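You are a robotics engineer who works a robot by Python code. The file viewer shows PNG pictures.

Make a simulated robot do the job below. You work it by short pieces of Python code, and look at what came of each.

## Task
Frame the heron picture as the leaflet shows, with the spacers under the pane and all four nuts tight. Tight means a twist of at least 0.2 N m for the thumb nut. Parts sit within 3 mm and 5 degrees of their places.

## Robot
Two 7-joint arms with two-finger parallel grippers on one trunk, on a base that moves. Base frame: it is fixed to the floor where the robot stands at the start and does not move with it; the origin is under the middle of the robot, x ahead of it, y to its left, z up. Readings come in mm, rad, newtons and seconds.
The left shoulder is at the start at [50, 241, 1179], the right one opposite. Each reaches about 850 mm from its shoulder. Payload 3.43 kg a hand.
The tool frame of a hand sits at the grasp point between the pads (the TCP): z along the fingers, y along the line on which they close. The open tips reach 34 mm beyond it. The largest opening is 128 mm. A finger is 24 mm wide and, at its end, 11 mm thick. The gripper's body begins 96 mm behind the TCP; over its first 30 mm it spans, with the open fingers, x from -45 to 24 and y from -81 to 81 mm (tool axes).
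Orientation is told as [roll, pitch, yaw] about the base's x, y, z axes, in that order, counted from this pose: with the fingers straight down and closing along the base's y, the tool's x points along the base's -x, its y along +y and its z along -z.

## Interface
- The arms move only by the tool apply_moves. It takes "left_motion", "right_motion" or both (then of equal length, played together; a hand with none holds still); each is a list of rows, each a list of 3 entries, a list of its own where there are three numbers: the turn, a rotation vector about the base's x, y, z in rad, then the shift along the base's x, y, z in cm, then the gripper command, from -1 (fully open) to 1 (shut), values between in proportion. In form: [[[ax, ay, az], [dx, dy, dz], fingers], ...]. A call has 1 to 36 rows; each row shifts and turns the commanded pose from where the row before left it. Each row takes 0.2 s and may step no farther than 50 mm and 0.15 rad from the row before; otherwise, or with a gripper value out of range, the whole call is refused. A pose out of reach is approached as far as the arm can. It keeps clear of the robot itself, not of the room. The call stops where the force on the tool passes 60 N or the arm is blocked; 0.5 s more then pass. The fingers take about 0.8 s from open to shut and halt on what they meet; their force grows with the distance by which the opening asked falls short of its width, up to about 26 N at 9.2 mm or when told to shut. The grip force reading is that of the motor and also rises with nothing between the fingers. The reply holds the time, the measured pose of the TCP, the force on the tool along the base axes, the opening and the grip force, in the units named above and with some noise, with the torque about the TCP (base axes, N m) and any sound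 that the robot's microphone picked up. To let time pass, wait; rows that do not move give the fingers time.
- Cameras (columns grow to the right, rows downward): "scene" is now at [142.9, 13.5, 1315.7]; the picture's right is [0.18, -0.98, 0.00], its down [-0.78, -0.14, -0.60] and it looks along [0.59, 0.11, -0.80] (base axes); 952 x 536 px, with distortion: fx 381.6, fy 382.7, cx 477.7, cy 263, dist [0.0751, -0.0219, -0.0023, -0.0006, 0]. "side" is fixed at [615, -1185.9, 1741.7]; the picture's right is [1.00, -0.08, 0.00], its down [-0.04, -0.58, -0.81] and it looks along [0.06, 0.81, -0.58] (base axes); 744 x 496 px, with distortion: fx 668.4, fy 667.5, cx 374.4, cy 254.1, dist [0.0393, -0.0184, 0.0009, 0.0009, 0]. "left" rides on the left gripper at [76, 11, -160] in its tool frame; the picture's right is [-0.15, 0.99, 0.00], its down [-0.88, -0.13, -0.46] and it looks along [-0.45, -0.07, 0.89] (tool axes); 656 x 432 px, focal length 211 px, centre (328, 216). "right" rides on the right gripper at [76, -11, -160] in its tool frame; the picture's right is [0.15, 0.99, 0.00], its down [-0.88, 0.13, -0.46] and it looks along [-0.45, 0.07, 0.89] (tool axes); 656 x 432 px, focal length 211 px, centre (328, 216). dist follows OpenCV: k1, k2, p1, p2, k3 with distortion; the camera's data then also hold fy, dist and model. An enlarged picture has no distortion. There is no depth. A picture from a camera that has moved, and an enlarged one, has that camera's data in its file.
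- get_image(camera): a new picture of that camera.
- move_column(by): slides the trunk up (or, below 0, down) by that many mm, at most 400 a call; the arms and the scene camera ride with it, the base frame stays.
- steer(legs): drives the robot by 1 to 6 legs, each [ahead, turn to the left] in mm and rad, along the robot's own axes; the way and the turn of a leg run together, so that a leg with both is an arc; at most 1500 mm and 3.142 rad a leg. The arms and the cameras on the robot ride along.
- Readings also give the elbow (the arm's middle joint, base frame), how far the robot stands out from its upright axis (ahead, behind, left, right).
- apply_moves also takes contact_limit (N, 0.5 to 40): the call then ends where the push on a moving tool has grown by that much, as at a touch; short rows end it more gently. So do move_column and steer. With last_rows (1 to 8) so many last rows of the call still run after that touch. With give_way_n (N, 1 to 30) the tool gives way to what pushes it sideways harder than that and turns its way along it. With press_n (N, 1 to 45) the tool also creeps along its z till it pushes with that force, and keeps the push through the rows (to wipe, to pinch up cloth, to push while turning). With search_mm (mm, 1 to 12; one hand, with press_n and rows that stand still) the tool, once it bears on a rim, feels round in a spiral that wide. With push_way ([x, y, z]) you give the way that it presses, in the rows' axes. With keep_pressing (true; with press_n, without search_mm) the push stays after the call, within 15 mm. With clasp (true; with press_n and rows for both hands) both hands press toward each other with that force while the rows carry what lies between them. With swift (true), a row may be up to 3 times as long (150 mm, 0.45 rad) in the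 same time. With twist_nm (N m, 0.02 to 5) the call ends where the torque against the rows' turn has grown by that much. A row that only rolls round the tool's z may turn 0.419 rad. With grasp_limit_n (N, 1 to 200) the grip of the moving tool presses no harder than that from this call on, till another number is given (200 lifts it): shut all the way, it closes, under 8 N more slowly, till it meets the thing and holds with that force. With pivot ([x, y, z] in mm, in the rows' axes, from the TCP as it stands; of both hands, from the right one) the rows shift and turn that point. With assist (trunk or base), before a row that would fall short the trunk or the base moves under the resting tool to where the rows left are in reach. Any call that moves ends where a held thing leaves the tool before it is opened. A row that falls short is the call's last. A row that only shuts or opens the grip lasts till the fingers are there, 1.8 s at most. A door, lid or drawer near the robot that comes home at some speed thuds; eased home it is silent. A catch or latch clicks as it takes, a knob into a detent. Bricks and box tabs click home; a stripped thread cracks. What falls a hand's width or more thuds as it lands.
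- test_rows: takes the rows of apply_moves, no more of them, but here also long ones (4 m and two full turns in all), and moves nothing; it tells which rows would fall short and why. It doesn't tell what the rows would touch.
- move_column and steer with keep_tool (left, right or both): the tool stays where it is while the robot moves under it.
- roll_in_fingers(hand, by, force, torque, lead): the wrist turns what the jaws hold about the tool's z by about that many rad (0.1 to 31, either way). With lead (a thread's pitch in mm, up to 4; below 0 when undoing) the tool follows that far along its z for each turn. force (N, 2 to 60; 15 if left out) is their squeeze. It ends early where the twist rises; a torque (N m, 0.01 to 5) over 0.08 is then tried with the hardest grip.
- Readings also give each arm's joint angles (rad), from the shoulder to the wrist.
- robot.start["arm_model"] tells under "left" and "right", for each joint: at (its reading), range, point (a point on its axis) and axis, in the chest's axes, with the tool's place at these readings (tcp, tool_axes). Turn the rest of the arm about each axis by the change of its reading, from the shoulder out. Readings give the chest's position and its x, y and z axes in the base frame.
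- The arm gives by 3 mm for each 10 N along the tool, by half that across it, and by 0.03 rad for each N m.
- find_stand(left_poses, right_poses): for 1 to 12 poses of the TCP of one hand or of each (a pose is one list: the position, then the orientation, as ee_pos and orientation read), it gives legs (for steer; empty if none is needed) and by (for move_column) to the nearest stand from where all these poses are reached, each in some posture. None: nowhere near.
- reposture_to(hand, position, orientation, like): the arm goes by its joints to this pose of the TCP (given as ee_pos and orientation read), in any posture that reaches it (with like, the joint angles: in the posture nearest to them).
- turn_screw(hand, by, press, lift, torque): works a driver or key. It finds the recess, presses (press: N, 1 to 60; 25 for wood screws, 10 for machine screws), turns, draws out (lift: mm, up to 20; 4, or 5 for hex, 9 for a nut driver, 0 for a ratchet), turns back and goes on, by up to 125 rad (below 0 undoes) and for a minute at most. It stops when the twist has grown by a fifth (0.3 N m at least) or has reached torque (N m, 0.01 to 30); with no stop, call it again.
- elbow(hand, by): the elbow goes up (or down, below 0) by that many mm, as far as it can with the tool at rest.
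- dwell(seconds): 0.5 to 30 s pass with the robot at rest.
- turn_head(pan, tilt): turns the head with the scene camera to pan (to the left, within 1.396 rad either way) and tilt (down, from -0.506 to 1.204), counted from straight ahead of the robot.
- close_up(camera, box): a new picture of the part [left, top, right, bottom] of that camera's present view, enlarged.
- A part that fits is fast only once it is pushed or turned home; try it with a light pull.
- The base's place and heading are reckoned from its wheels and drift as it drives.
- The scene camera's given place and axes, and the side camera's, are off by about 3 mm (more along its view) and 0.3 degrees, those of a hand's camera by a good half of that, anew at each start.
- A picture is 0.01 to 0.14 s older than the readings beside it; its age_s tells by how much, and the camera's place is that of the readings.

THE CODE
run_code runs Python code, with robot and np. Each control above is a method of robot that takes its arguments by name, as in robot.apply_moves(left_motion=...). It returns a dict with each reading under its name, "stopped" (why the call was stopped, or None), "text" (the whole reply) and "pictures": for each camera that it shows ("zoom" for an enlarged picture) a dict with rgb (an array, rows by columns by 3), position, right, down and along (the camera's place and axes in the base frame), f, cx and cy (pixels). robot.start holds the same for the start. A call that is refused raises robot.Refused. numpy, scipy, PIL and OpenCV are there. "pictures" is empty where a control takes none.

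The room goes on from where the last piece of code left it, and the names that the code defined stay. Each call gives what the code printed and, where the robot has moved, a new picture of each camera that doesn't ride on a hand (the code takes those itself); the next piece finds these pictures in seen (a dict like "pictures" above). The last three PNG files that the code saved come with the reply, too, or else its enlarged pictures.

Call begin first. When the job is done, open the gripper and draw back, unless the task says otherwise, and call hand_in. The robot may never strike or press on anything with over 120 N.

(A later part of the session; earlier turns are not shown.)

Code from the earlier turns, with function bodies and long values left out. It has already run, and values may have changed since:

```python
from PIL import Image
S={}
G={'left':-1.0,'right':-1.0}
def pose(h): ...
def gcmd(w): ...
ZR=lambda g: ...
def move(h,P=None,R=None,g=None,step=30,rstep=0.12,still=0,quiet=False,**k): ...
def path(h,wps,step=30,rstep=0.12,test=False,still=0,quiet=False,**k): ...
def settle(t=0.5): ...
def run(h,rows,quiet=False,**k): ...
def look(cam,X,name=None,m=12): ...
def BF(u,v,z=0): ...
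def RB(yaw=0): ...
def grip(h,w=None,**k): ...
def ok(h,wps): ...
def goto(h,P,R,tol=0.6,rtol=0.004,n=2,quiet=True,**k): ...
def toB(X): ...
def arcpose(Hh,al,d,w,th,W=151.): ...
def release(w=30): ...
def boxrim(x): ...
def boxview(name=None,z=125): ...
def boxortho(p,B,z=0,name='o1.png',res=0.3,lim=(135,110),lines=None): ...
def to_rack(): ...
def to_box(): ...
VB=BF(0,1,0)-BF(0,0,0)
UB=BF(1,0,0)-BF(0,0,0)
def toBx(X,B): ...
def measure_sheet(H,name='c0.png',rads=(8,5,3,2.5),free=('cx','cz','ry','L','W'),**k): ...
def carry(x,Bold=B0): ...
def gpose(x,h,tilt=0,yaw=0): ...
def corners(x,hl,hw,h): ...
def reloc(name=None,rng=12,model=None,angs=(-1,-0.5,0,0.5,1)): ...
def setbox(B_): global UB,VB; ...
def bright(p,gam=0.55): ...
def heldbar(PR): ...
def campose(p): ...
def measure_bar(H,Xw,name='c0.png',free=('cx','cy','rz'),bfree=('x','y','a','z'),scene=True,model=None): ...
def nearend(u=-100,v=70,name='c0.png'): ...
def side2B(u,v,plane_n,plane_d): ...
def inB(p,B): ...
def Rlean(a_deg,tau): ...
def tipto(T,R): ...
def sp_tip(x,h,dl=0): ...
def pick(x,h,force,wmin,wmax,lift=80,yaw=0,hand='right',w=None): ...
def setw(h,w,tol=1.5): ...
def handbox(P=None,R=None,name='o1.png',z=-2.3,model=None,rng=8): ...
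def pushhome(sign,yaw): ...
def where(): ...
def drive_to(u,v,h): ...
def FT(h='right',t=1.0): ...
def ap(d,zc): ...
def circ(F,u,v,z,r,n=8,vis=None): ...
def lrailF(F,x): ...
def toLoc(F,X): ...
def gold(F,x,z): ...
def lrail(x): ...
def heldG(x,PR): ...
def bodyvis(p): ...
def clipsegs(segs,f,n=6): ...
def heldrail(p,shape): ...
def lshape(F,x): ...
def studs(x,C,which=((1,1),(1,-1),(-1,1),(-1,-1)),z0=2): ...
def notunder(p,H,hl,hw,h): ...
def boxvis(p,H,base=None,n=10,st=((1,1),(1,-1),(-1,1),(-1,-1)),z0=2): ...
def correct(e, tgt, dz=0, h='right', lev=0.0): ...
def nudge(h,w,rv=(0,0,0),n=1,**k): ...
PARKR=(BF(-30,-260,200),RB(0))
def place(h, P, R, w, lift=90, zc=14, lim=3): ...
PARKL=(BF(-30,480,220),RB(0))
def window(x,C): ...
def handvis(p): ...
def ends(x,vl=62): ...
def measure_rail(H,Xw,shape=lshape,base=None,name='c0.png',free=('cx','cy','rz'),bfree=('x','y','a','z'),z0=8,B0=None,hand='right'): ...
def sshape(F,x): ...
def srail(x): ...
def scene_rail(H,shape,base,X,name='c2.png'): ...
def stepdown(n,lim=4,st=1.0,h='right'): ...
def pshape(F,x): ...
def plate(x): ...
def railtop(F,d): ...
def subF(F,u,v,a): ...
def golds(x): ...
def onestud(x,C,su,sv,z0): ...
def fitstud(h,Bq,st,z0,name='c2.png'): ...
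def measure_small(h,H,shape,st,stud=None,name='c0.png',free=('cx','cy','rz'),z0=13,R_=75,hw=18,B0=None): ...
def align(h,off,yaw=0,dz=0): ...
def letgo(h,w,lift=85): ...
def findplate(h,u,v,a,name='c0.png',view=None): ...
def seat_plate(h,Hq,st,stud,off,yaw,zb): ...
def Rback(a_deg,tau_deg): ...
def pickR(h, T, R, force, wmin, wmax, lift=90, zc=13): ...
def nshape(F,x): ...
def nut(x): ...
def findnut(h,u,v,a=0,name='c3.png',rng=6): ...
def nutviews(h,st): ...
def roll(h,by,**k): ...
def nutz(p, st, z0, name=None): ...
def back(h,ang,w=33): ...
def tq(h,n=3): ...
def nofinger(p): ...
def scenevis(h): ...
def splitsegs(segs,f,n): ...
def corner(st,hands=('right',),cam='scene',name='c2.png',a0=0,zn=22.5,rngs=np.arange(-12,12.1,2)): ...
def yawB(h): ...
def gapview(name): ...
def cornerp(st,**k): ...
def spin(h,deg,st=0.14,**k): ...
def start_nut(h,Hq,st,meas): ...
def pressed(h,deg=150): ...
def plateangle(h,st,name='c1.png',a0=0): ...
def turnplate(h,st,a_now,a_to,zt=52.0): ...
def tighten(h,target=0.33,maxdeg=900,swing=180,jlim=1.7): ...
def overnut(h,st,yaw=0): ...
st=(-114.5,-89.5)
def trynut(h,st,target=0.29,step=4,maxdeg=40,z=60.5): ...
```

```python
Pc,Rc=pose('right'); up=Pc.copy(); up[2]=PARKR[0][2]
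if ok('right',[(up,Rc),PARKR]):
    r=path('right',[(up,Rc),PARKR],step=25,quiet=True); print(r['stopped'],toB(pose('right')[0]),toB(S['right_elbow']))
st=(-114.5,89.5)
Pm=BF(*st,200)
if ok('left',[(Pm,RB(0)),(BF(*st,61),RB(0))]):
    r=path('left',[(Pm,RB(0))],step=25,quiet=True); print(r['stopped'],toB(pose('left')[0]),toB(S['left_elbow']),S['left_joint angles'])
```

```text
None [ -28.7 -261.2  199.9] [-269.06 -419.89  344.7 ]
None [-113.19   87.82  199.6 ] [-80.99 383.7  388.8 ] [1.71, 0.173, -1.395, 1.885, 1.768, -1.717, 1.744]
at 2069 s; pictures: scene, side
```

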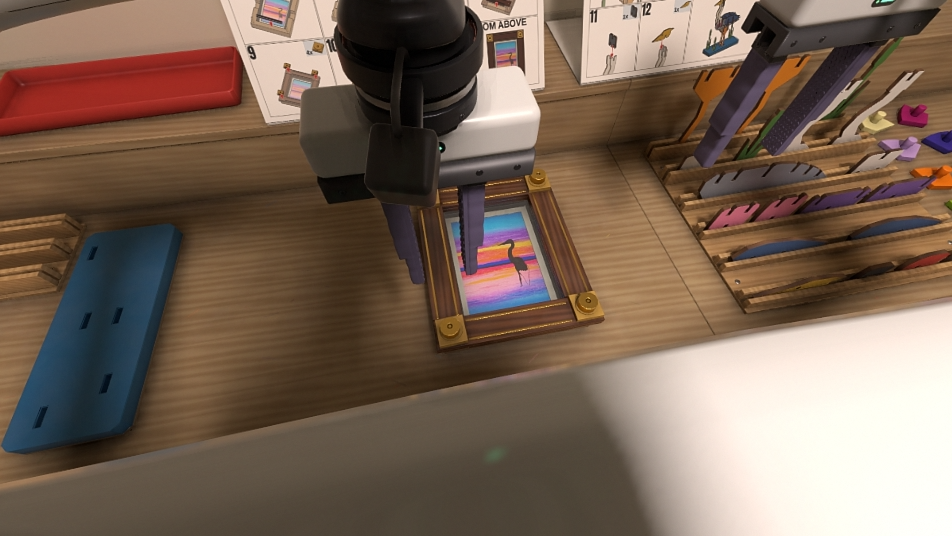

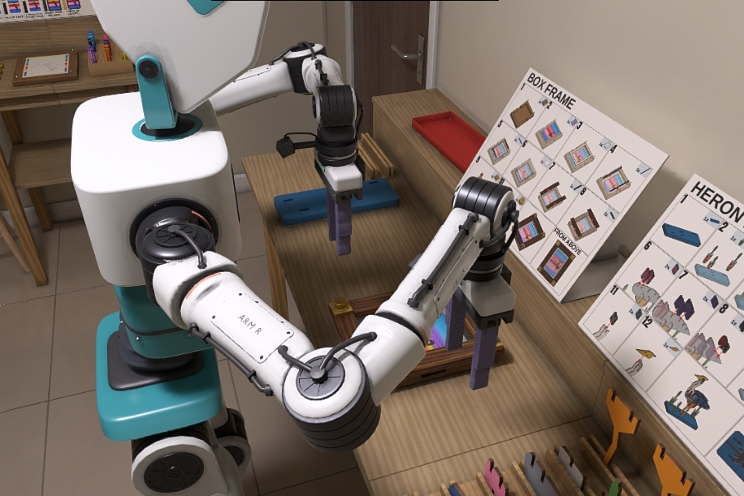

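```python
print(overnut('left',st,0))
```

```text
[-114.35   89.13   76.4 ] [1.508, 0.188, -1.621, 1.939, 1.485, -1.534, 1.758] [-77.18 386.19 326.5 ]
True
at 2074 s; pictures: scene, side, c1.png, c2.png, c0.png
```

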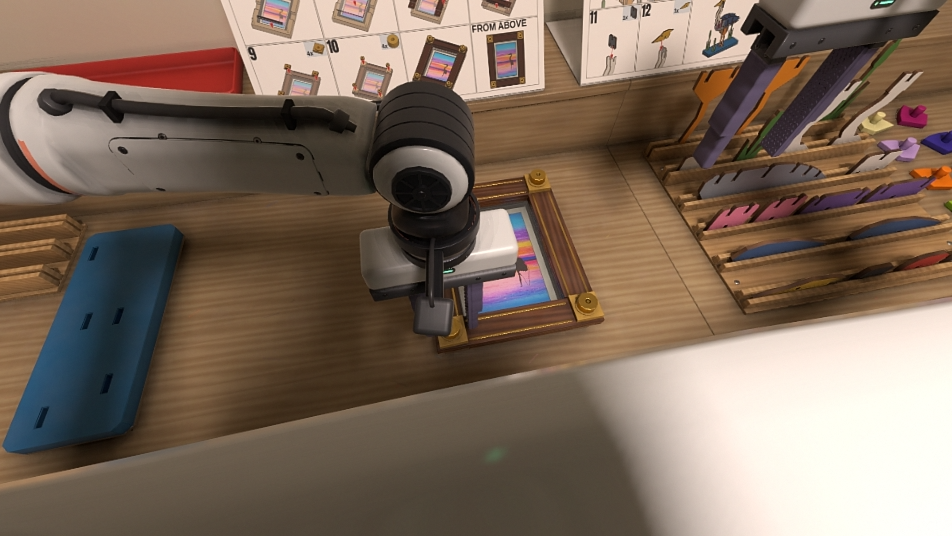

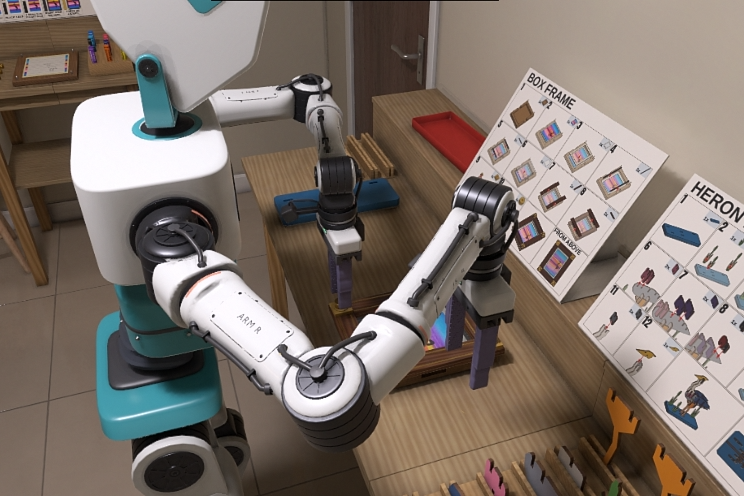

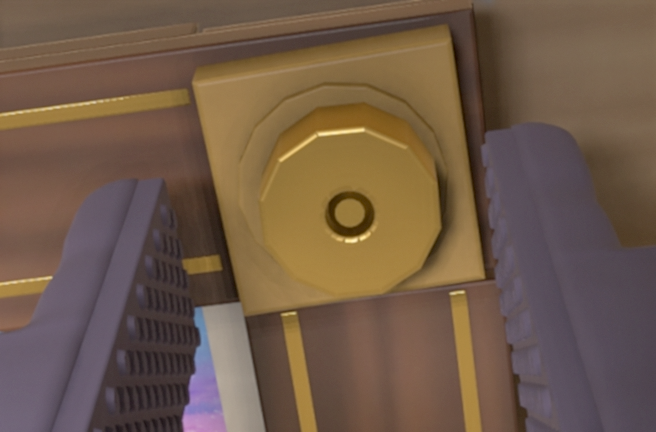

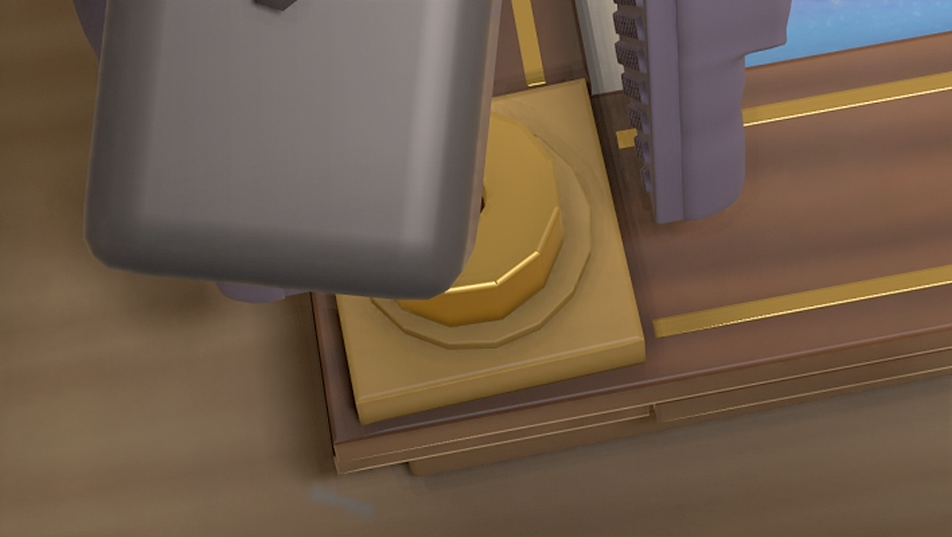

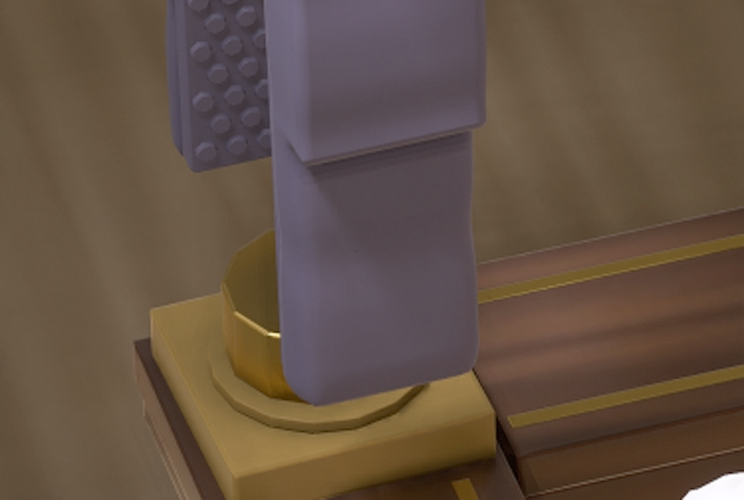

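```python
nudge('left',1.5*VB,quiet=True); settle()
trynut('left',st,z=61.5);
```

```text
open 23.4 base [ 0.17  0.11 -0.13] [-0.    0.    0.01] F [-0.22, 0.09, 0.21]
[(0, -0.03), (4, 0.01), (8, 0.03), (12, 0.33), (16, 0.4)] [-115.27   89.2    60.6 ]
at 2084 s; pictures: scene, side, c2.png, c0.png, c1.png
```

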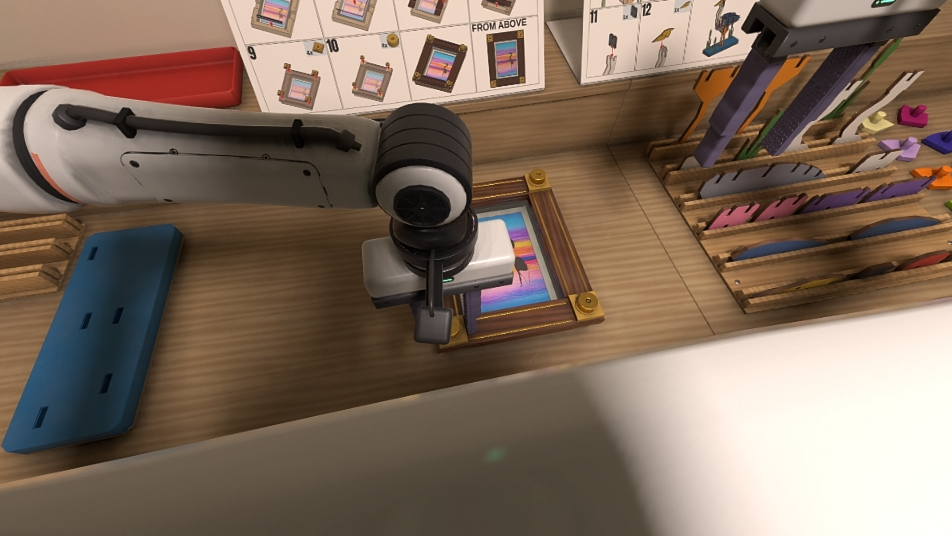

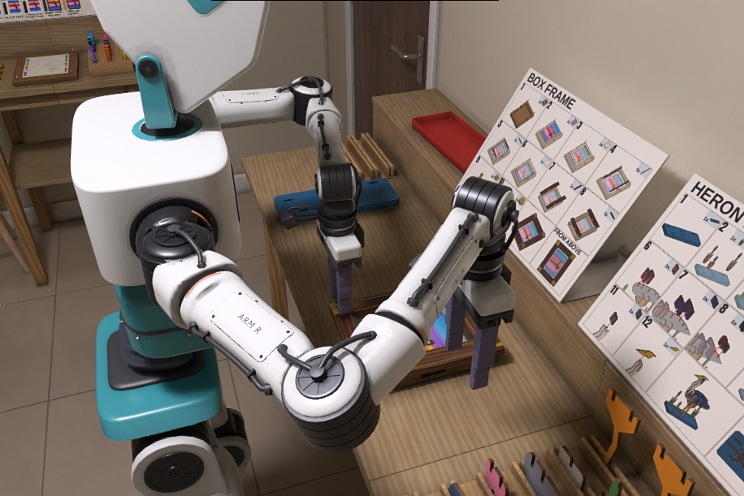

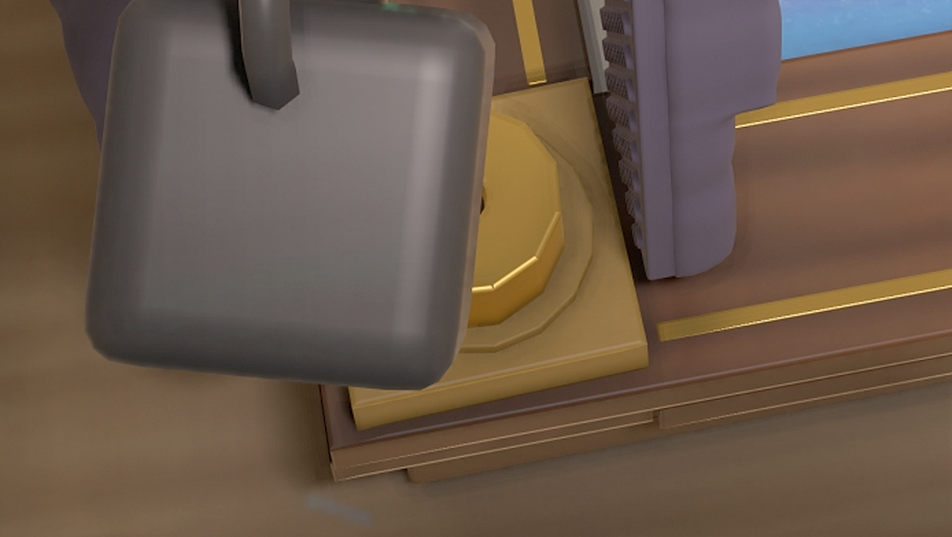

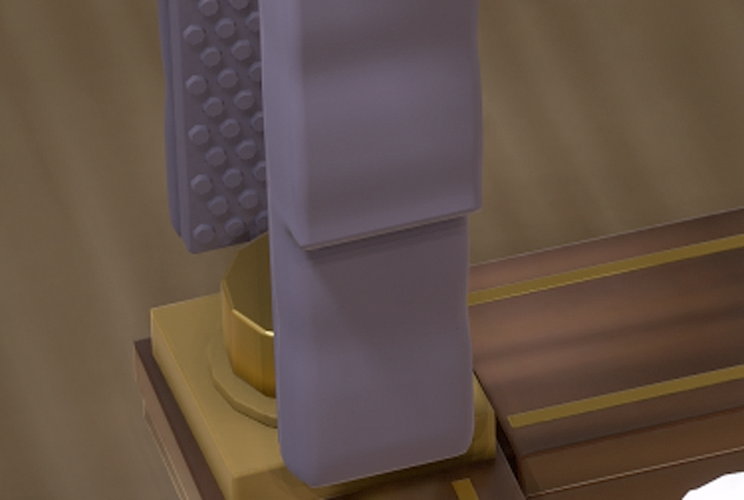

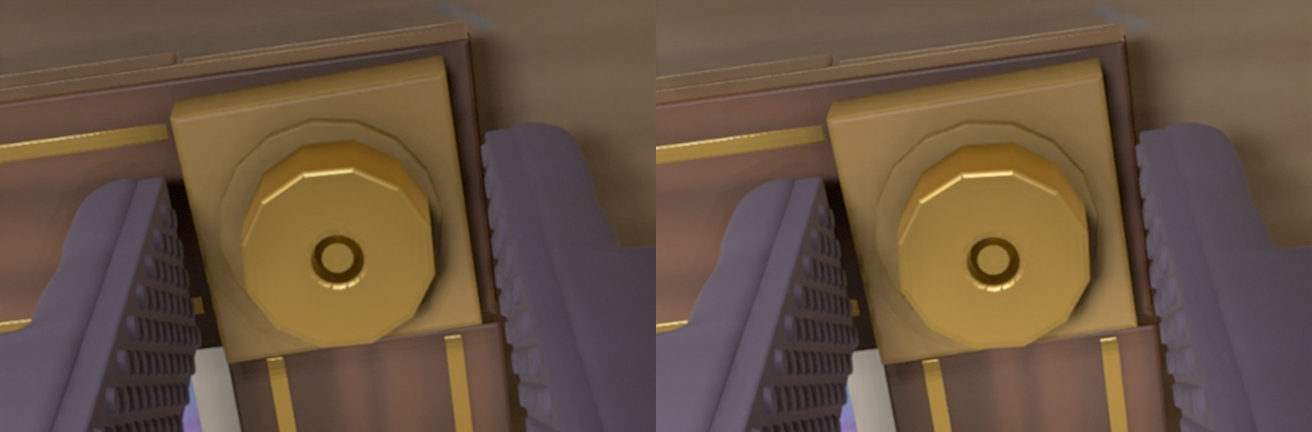

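```python
nudge('left',[0,0,32],n=3,quiet=True); setw('left',70)
goto('left',BF(st[0]+22,st[1],92),RB(0),n=1,step=15)
print(plateangle('left',st,name='c3.png',a0=2))
st=(114.5,89.5)
print(overnut('left',st,0))
```

```text
(1.9, array([ 0.4 , -1.65]))
[113.96  88.51  75.3 ] [1.503, -0.035, -1.564, 0.895, 1.515, -1.538, 0.935] [-75.58 315.53 323.3 ]
True
at 2094 s; pictures: scene, side, c1.png, c2.png, c0.png
```

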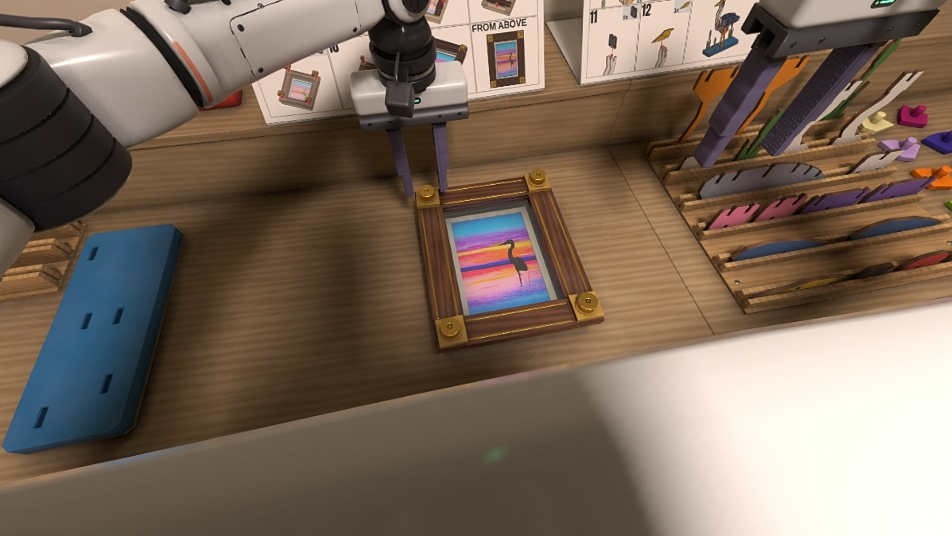

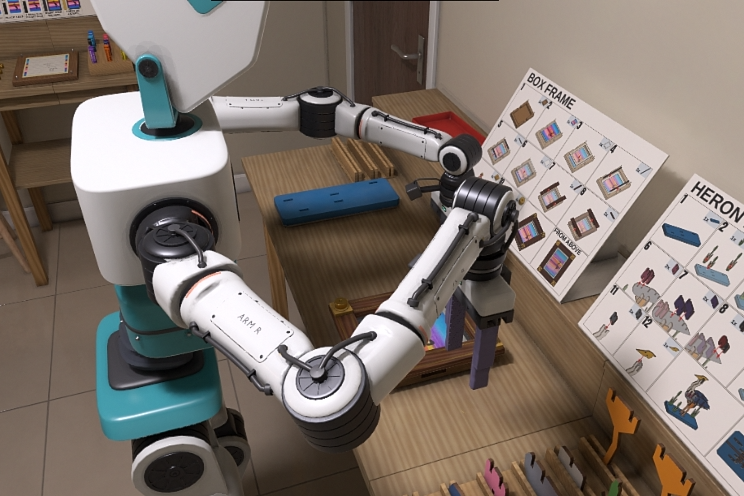

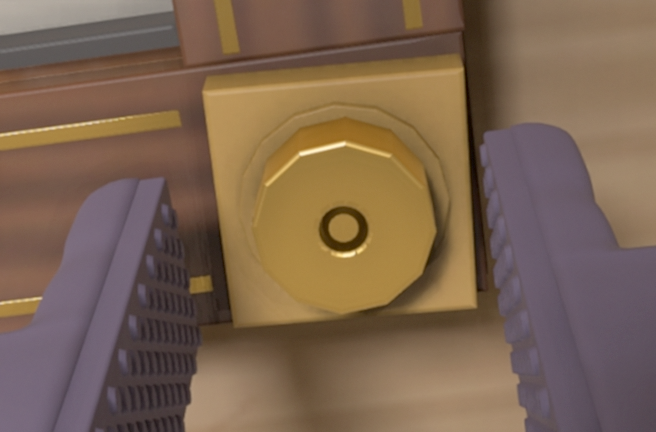

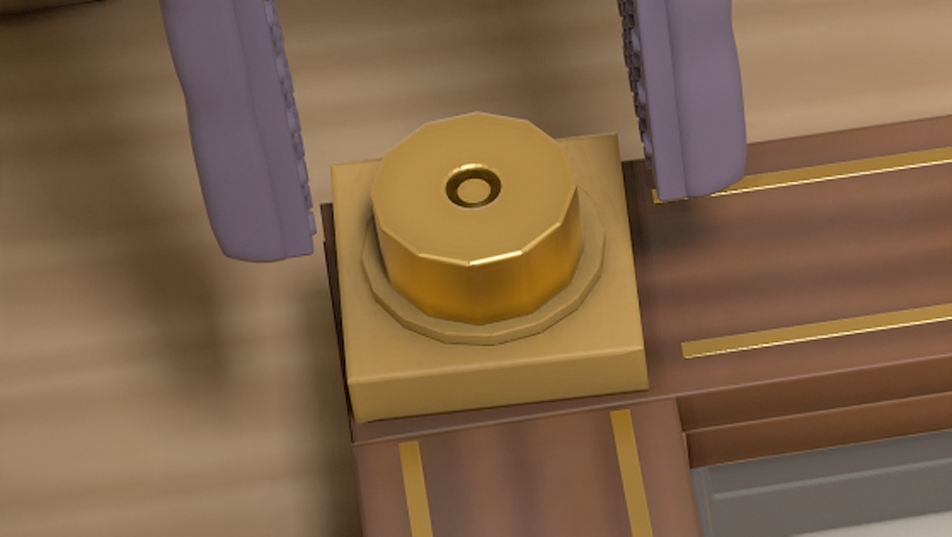

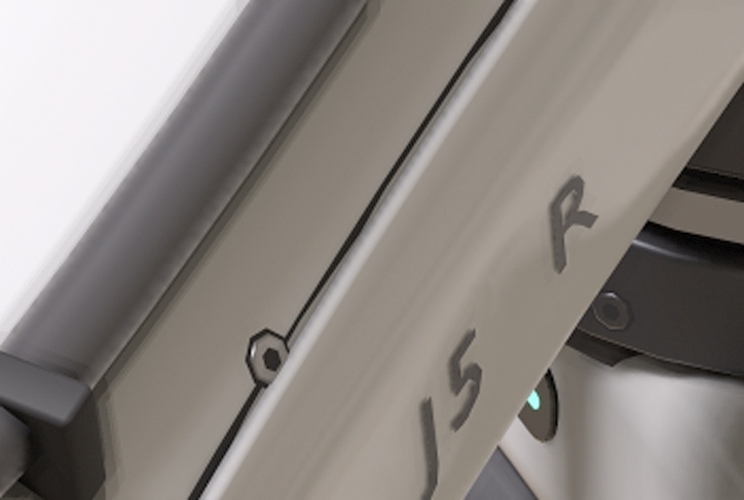

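```python
nudge('left',1.5*UB+0.8*VB,rv=(0,0,np.radians(7)),quiet=True); settle()
trynut('left',st,z=61.0,target=0.28);
nudge('left',[0,0,32],n=3,quiet=True); setw('left',70)
goto('left',BF(st[0]+18,st[1],92),RB(0),n=1,step=15)
print(plateangle('left',st,name='c3.png',a0=-2))
```

```text
open 22.7 base [0.05 0.25 0.4 ] [ 0.01  0.02 -0.  ] F [0.0, 0.15, 0.02]
[(0, 0.01), (4, 0.3), (8, 0.3)] [115.9   89.37  61.  ]
(-2.8, array([0.42, 0.13]))
at 2107 s; pictures: scene, side, c0.png, c1.png, c3.png
```

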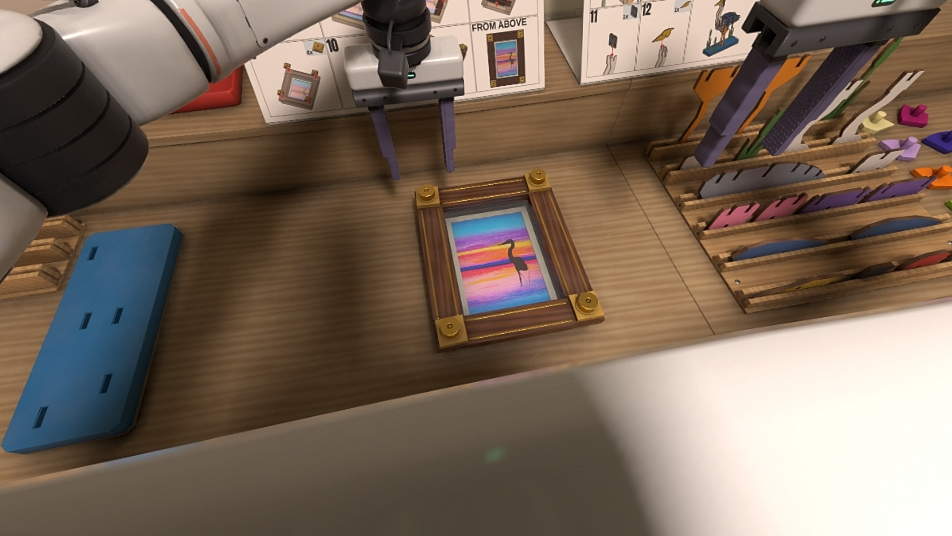

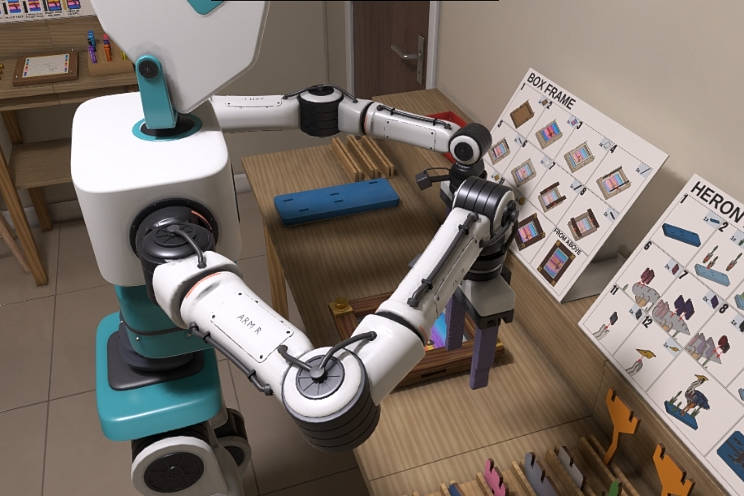

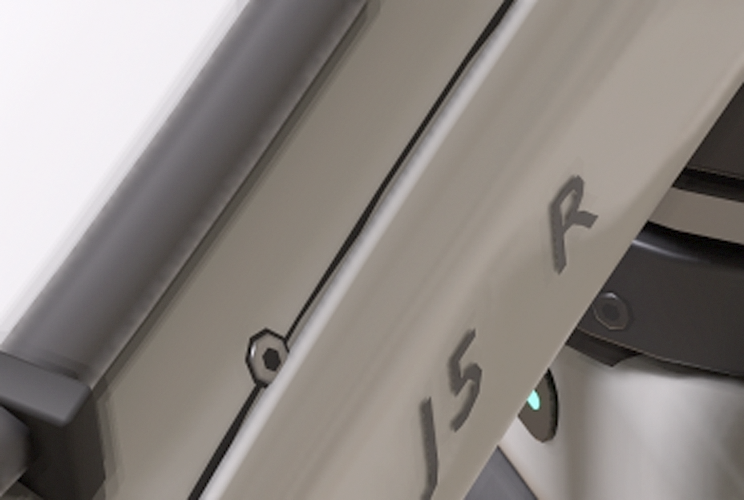

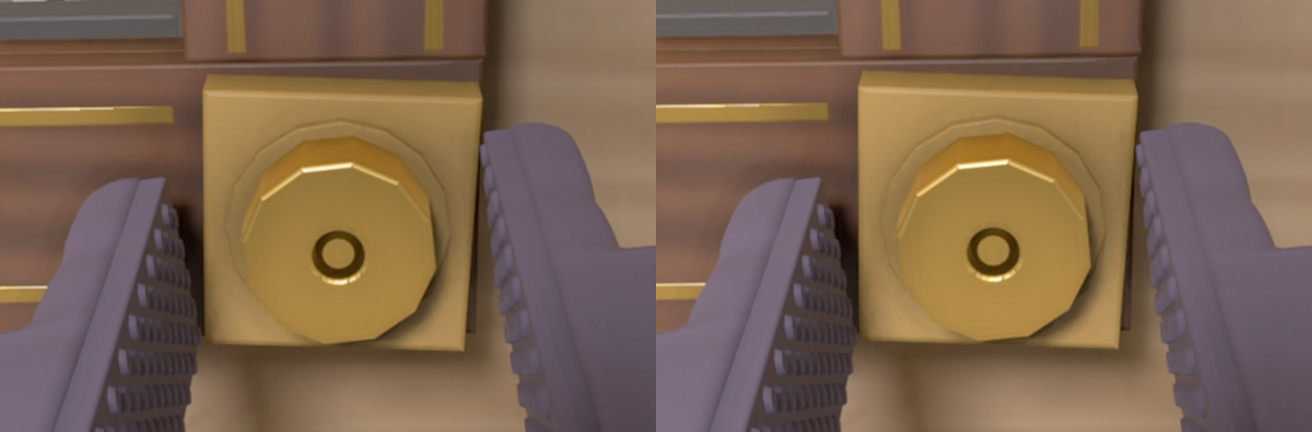

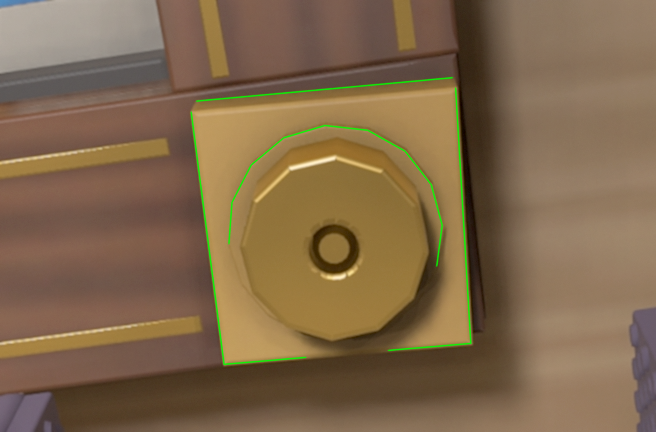

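```python
Pc,Rc=pose('left')
wps=[(BF(110,89.5,130),RB(0)),(BF(40,10,130),RB(0))]
if ok('left',wps):
    path('left',wps,step=20,quiet=True); setw('left',126,tol=4); settle()
    p=bright(look('left',np.array([BF(a,b,12) for a in(-140,140) for b in(-115,115)]),m=2),0.7); Image.fromarray(p['rgb']).save('c1.png')
Pc,Rc=pose('left'); up=Pc.copy(); up[2]=PARKL[0][2]
wps=[(up,Rc),PARKL]
if ok('left',wps):
    r=path('left',wps,step=25,quiet=True); print(r['stopped']); settle()
print(toB(pose('left')[0]),S['left_opening'],toB(pose('right')[0]),S['right_opening'])
z=robot.close_up(camera='scene',box=[400,10,560,100])['pictures']['zoom']; Image.fromarray(z['rgb']).save('c2.png')
z=robot.close_up(camera='scene',box=[340,160,700,362])['pictures']['zoom']; Image.fromarray(bright(z,0.7)['rgb']).save('c3.png')
```

```text
None
[-29.07 478.25 220.9 ] 125.7 [ -29.84 -261.16  198.7 ] 70.4
at 2116 s; pictures: scene, side, c1.png, c2.png, c3.png
```

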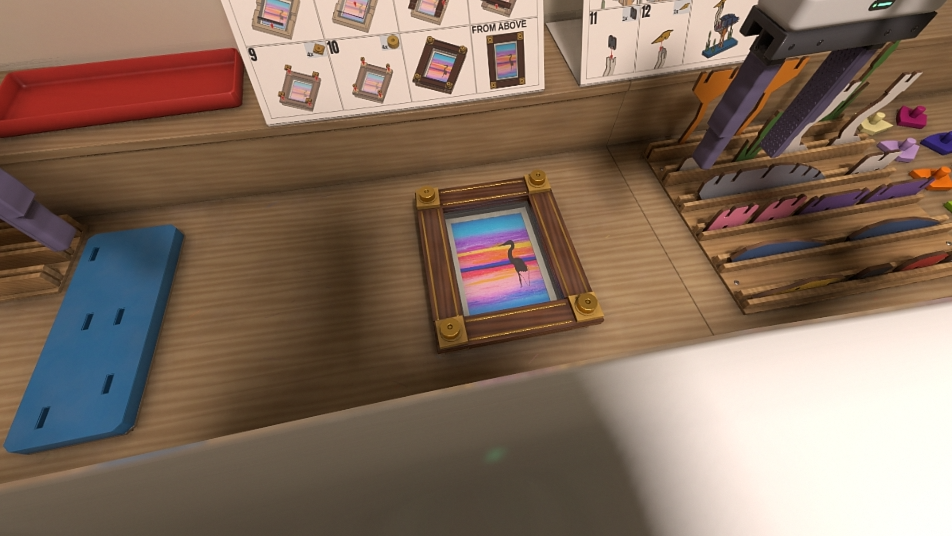

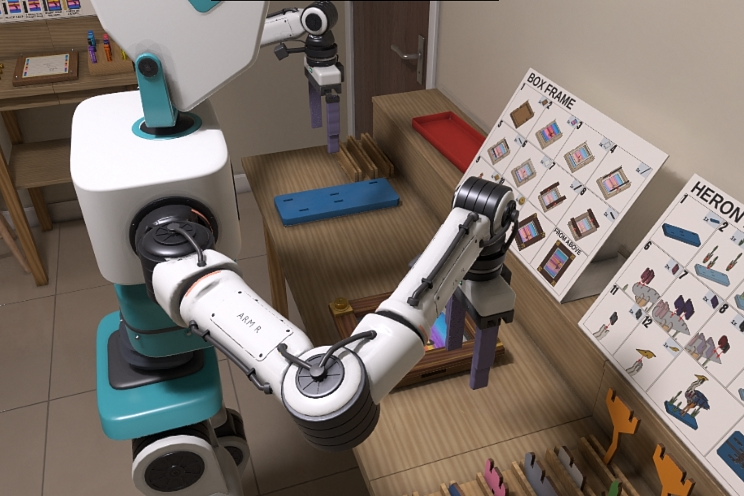

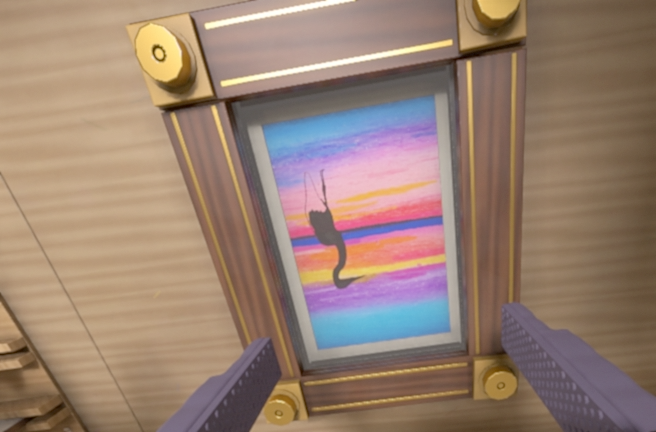

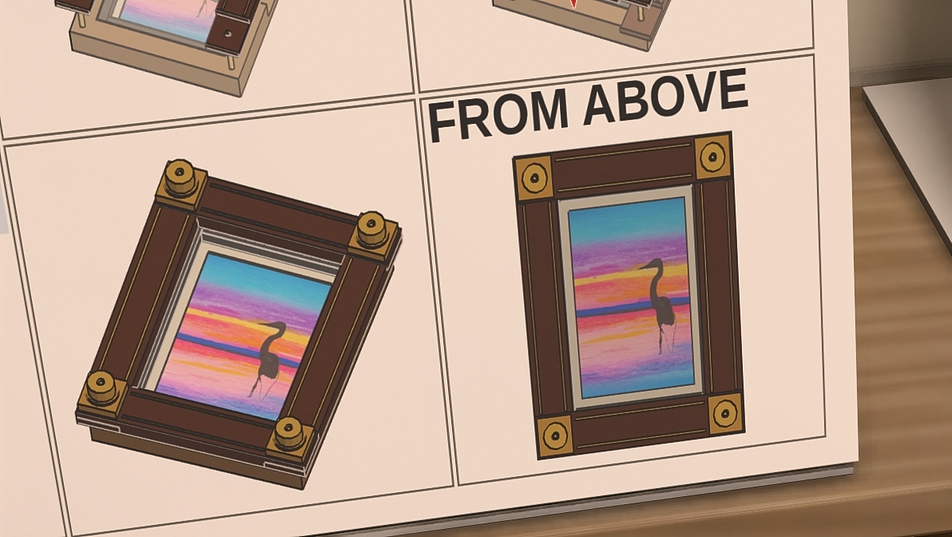

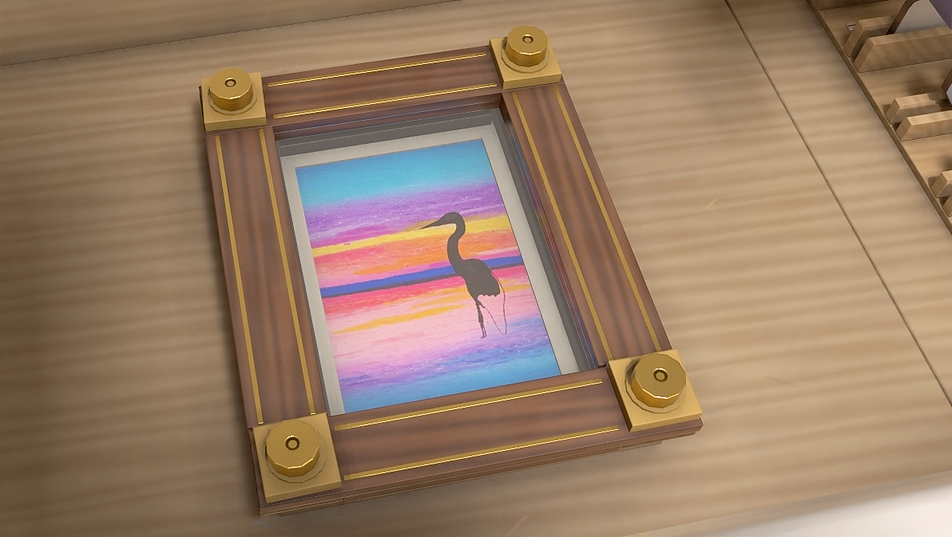

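```python
Pc,Rc=pose('right'); P=Pc+np.array([0,0,50])-50*UB
if ok('right',[(P,Rc)]): move('right',P,Rc,step=20,quiet=True)
setw('right',126,tol=4); settle(2.0)
print(toB(pose('right')[0]),S['right_opening'],S['left_opening'],FT('right',0.5),FT('left',0.5))
a=robot.start['pictures']['side']['rgb']; b=robot.get_image(camera='side')['pictures']['side']['rgb']
Image.fromarray(np.hstack([a,b])).save('c1.png')
d=np.abs(a.astype(int)-b.astype(int)).max(2); Image.fromarray(np.clip(d*3,0,255).astype(np.uint8)).save('c2.png')
z=robot.close_up(camera='side',box=[320,260,530,400])['pictures']['zoom']; Image.fromarray(bright(z,0.7)['rgb']).save('c3.png')
```

```text
[ -79.39 -261.88  248.1 ] 125.6 125.7 (array([ 0.53,  0.4 , -0.42]), array([-0.05, -0.02,  0.  ])) (array([0.25, 0.17, 0.3 ]), array([-0.  ,  0.03,  0.01]))
at 2121 s; pictures: scene, side, c1.png, c2.png, c3.png
```

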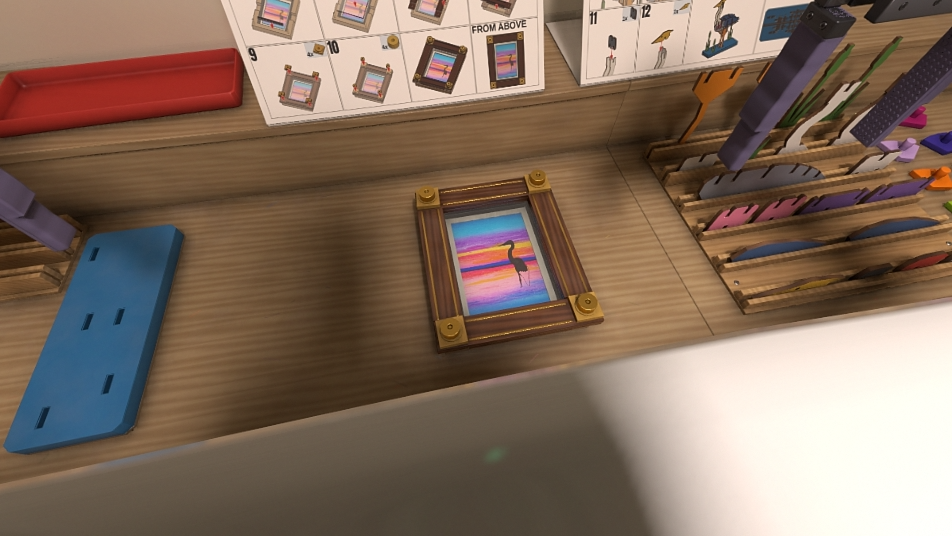

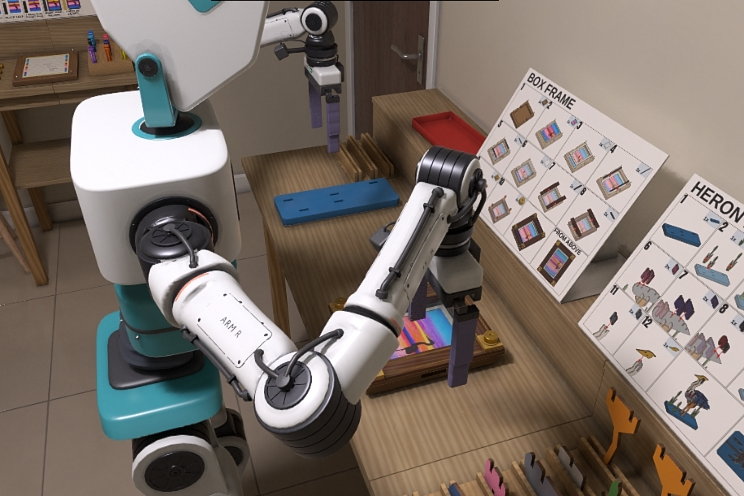

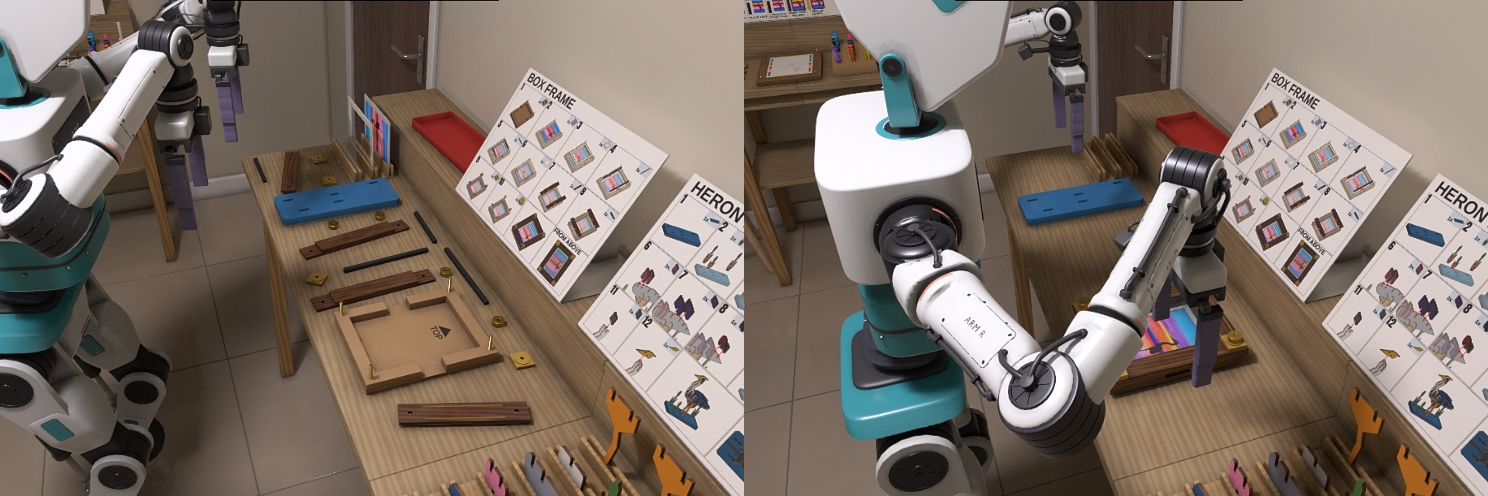

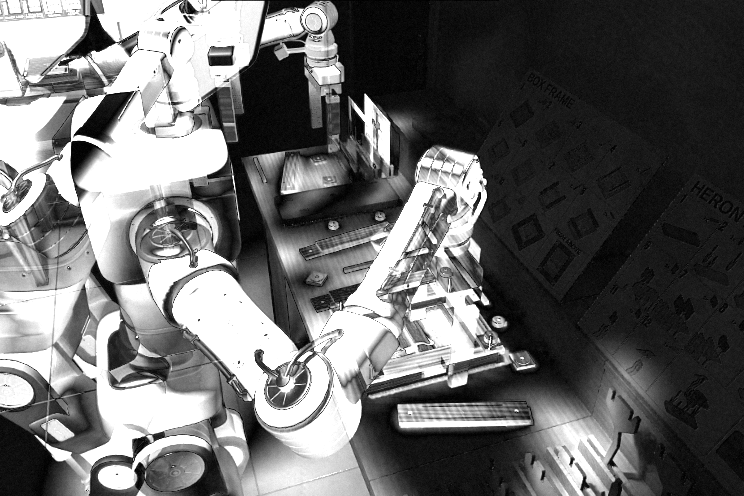

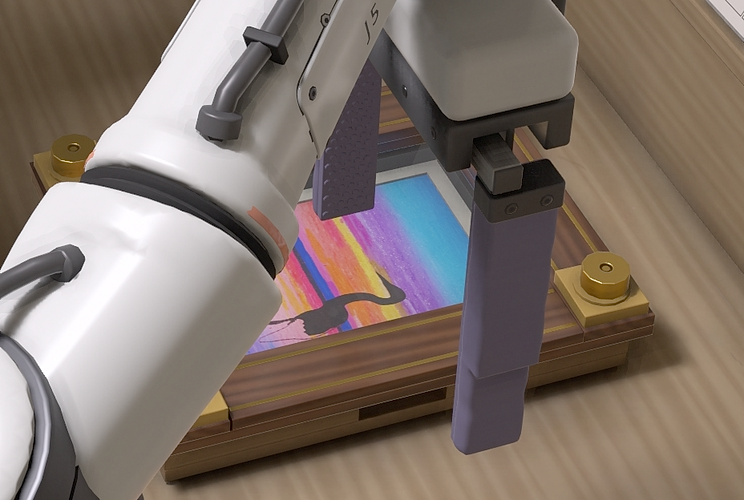

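Request:
hand_in()

```text
Handed in.
```

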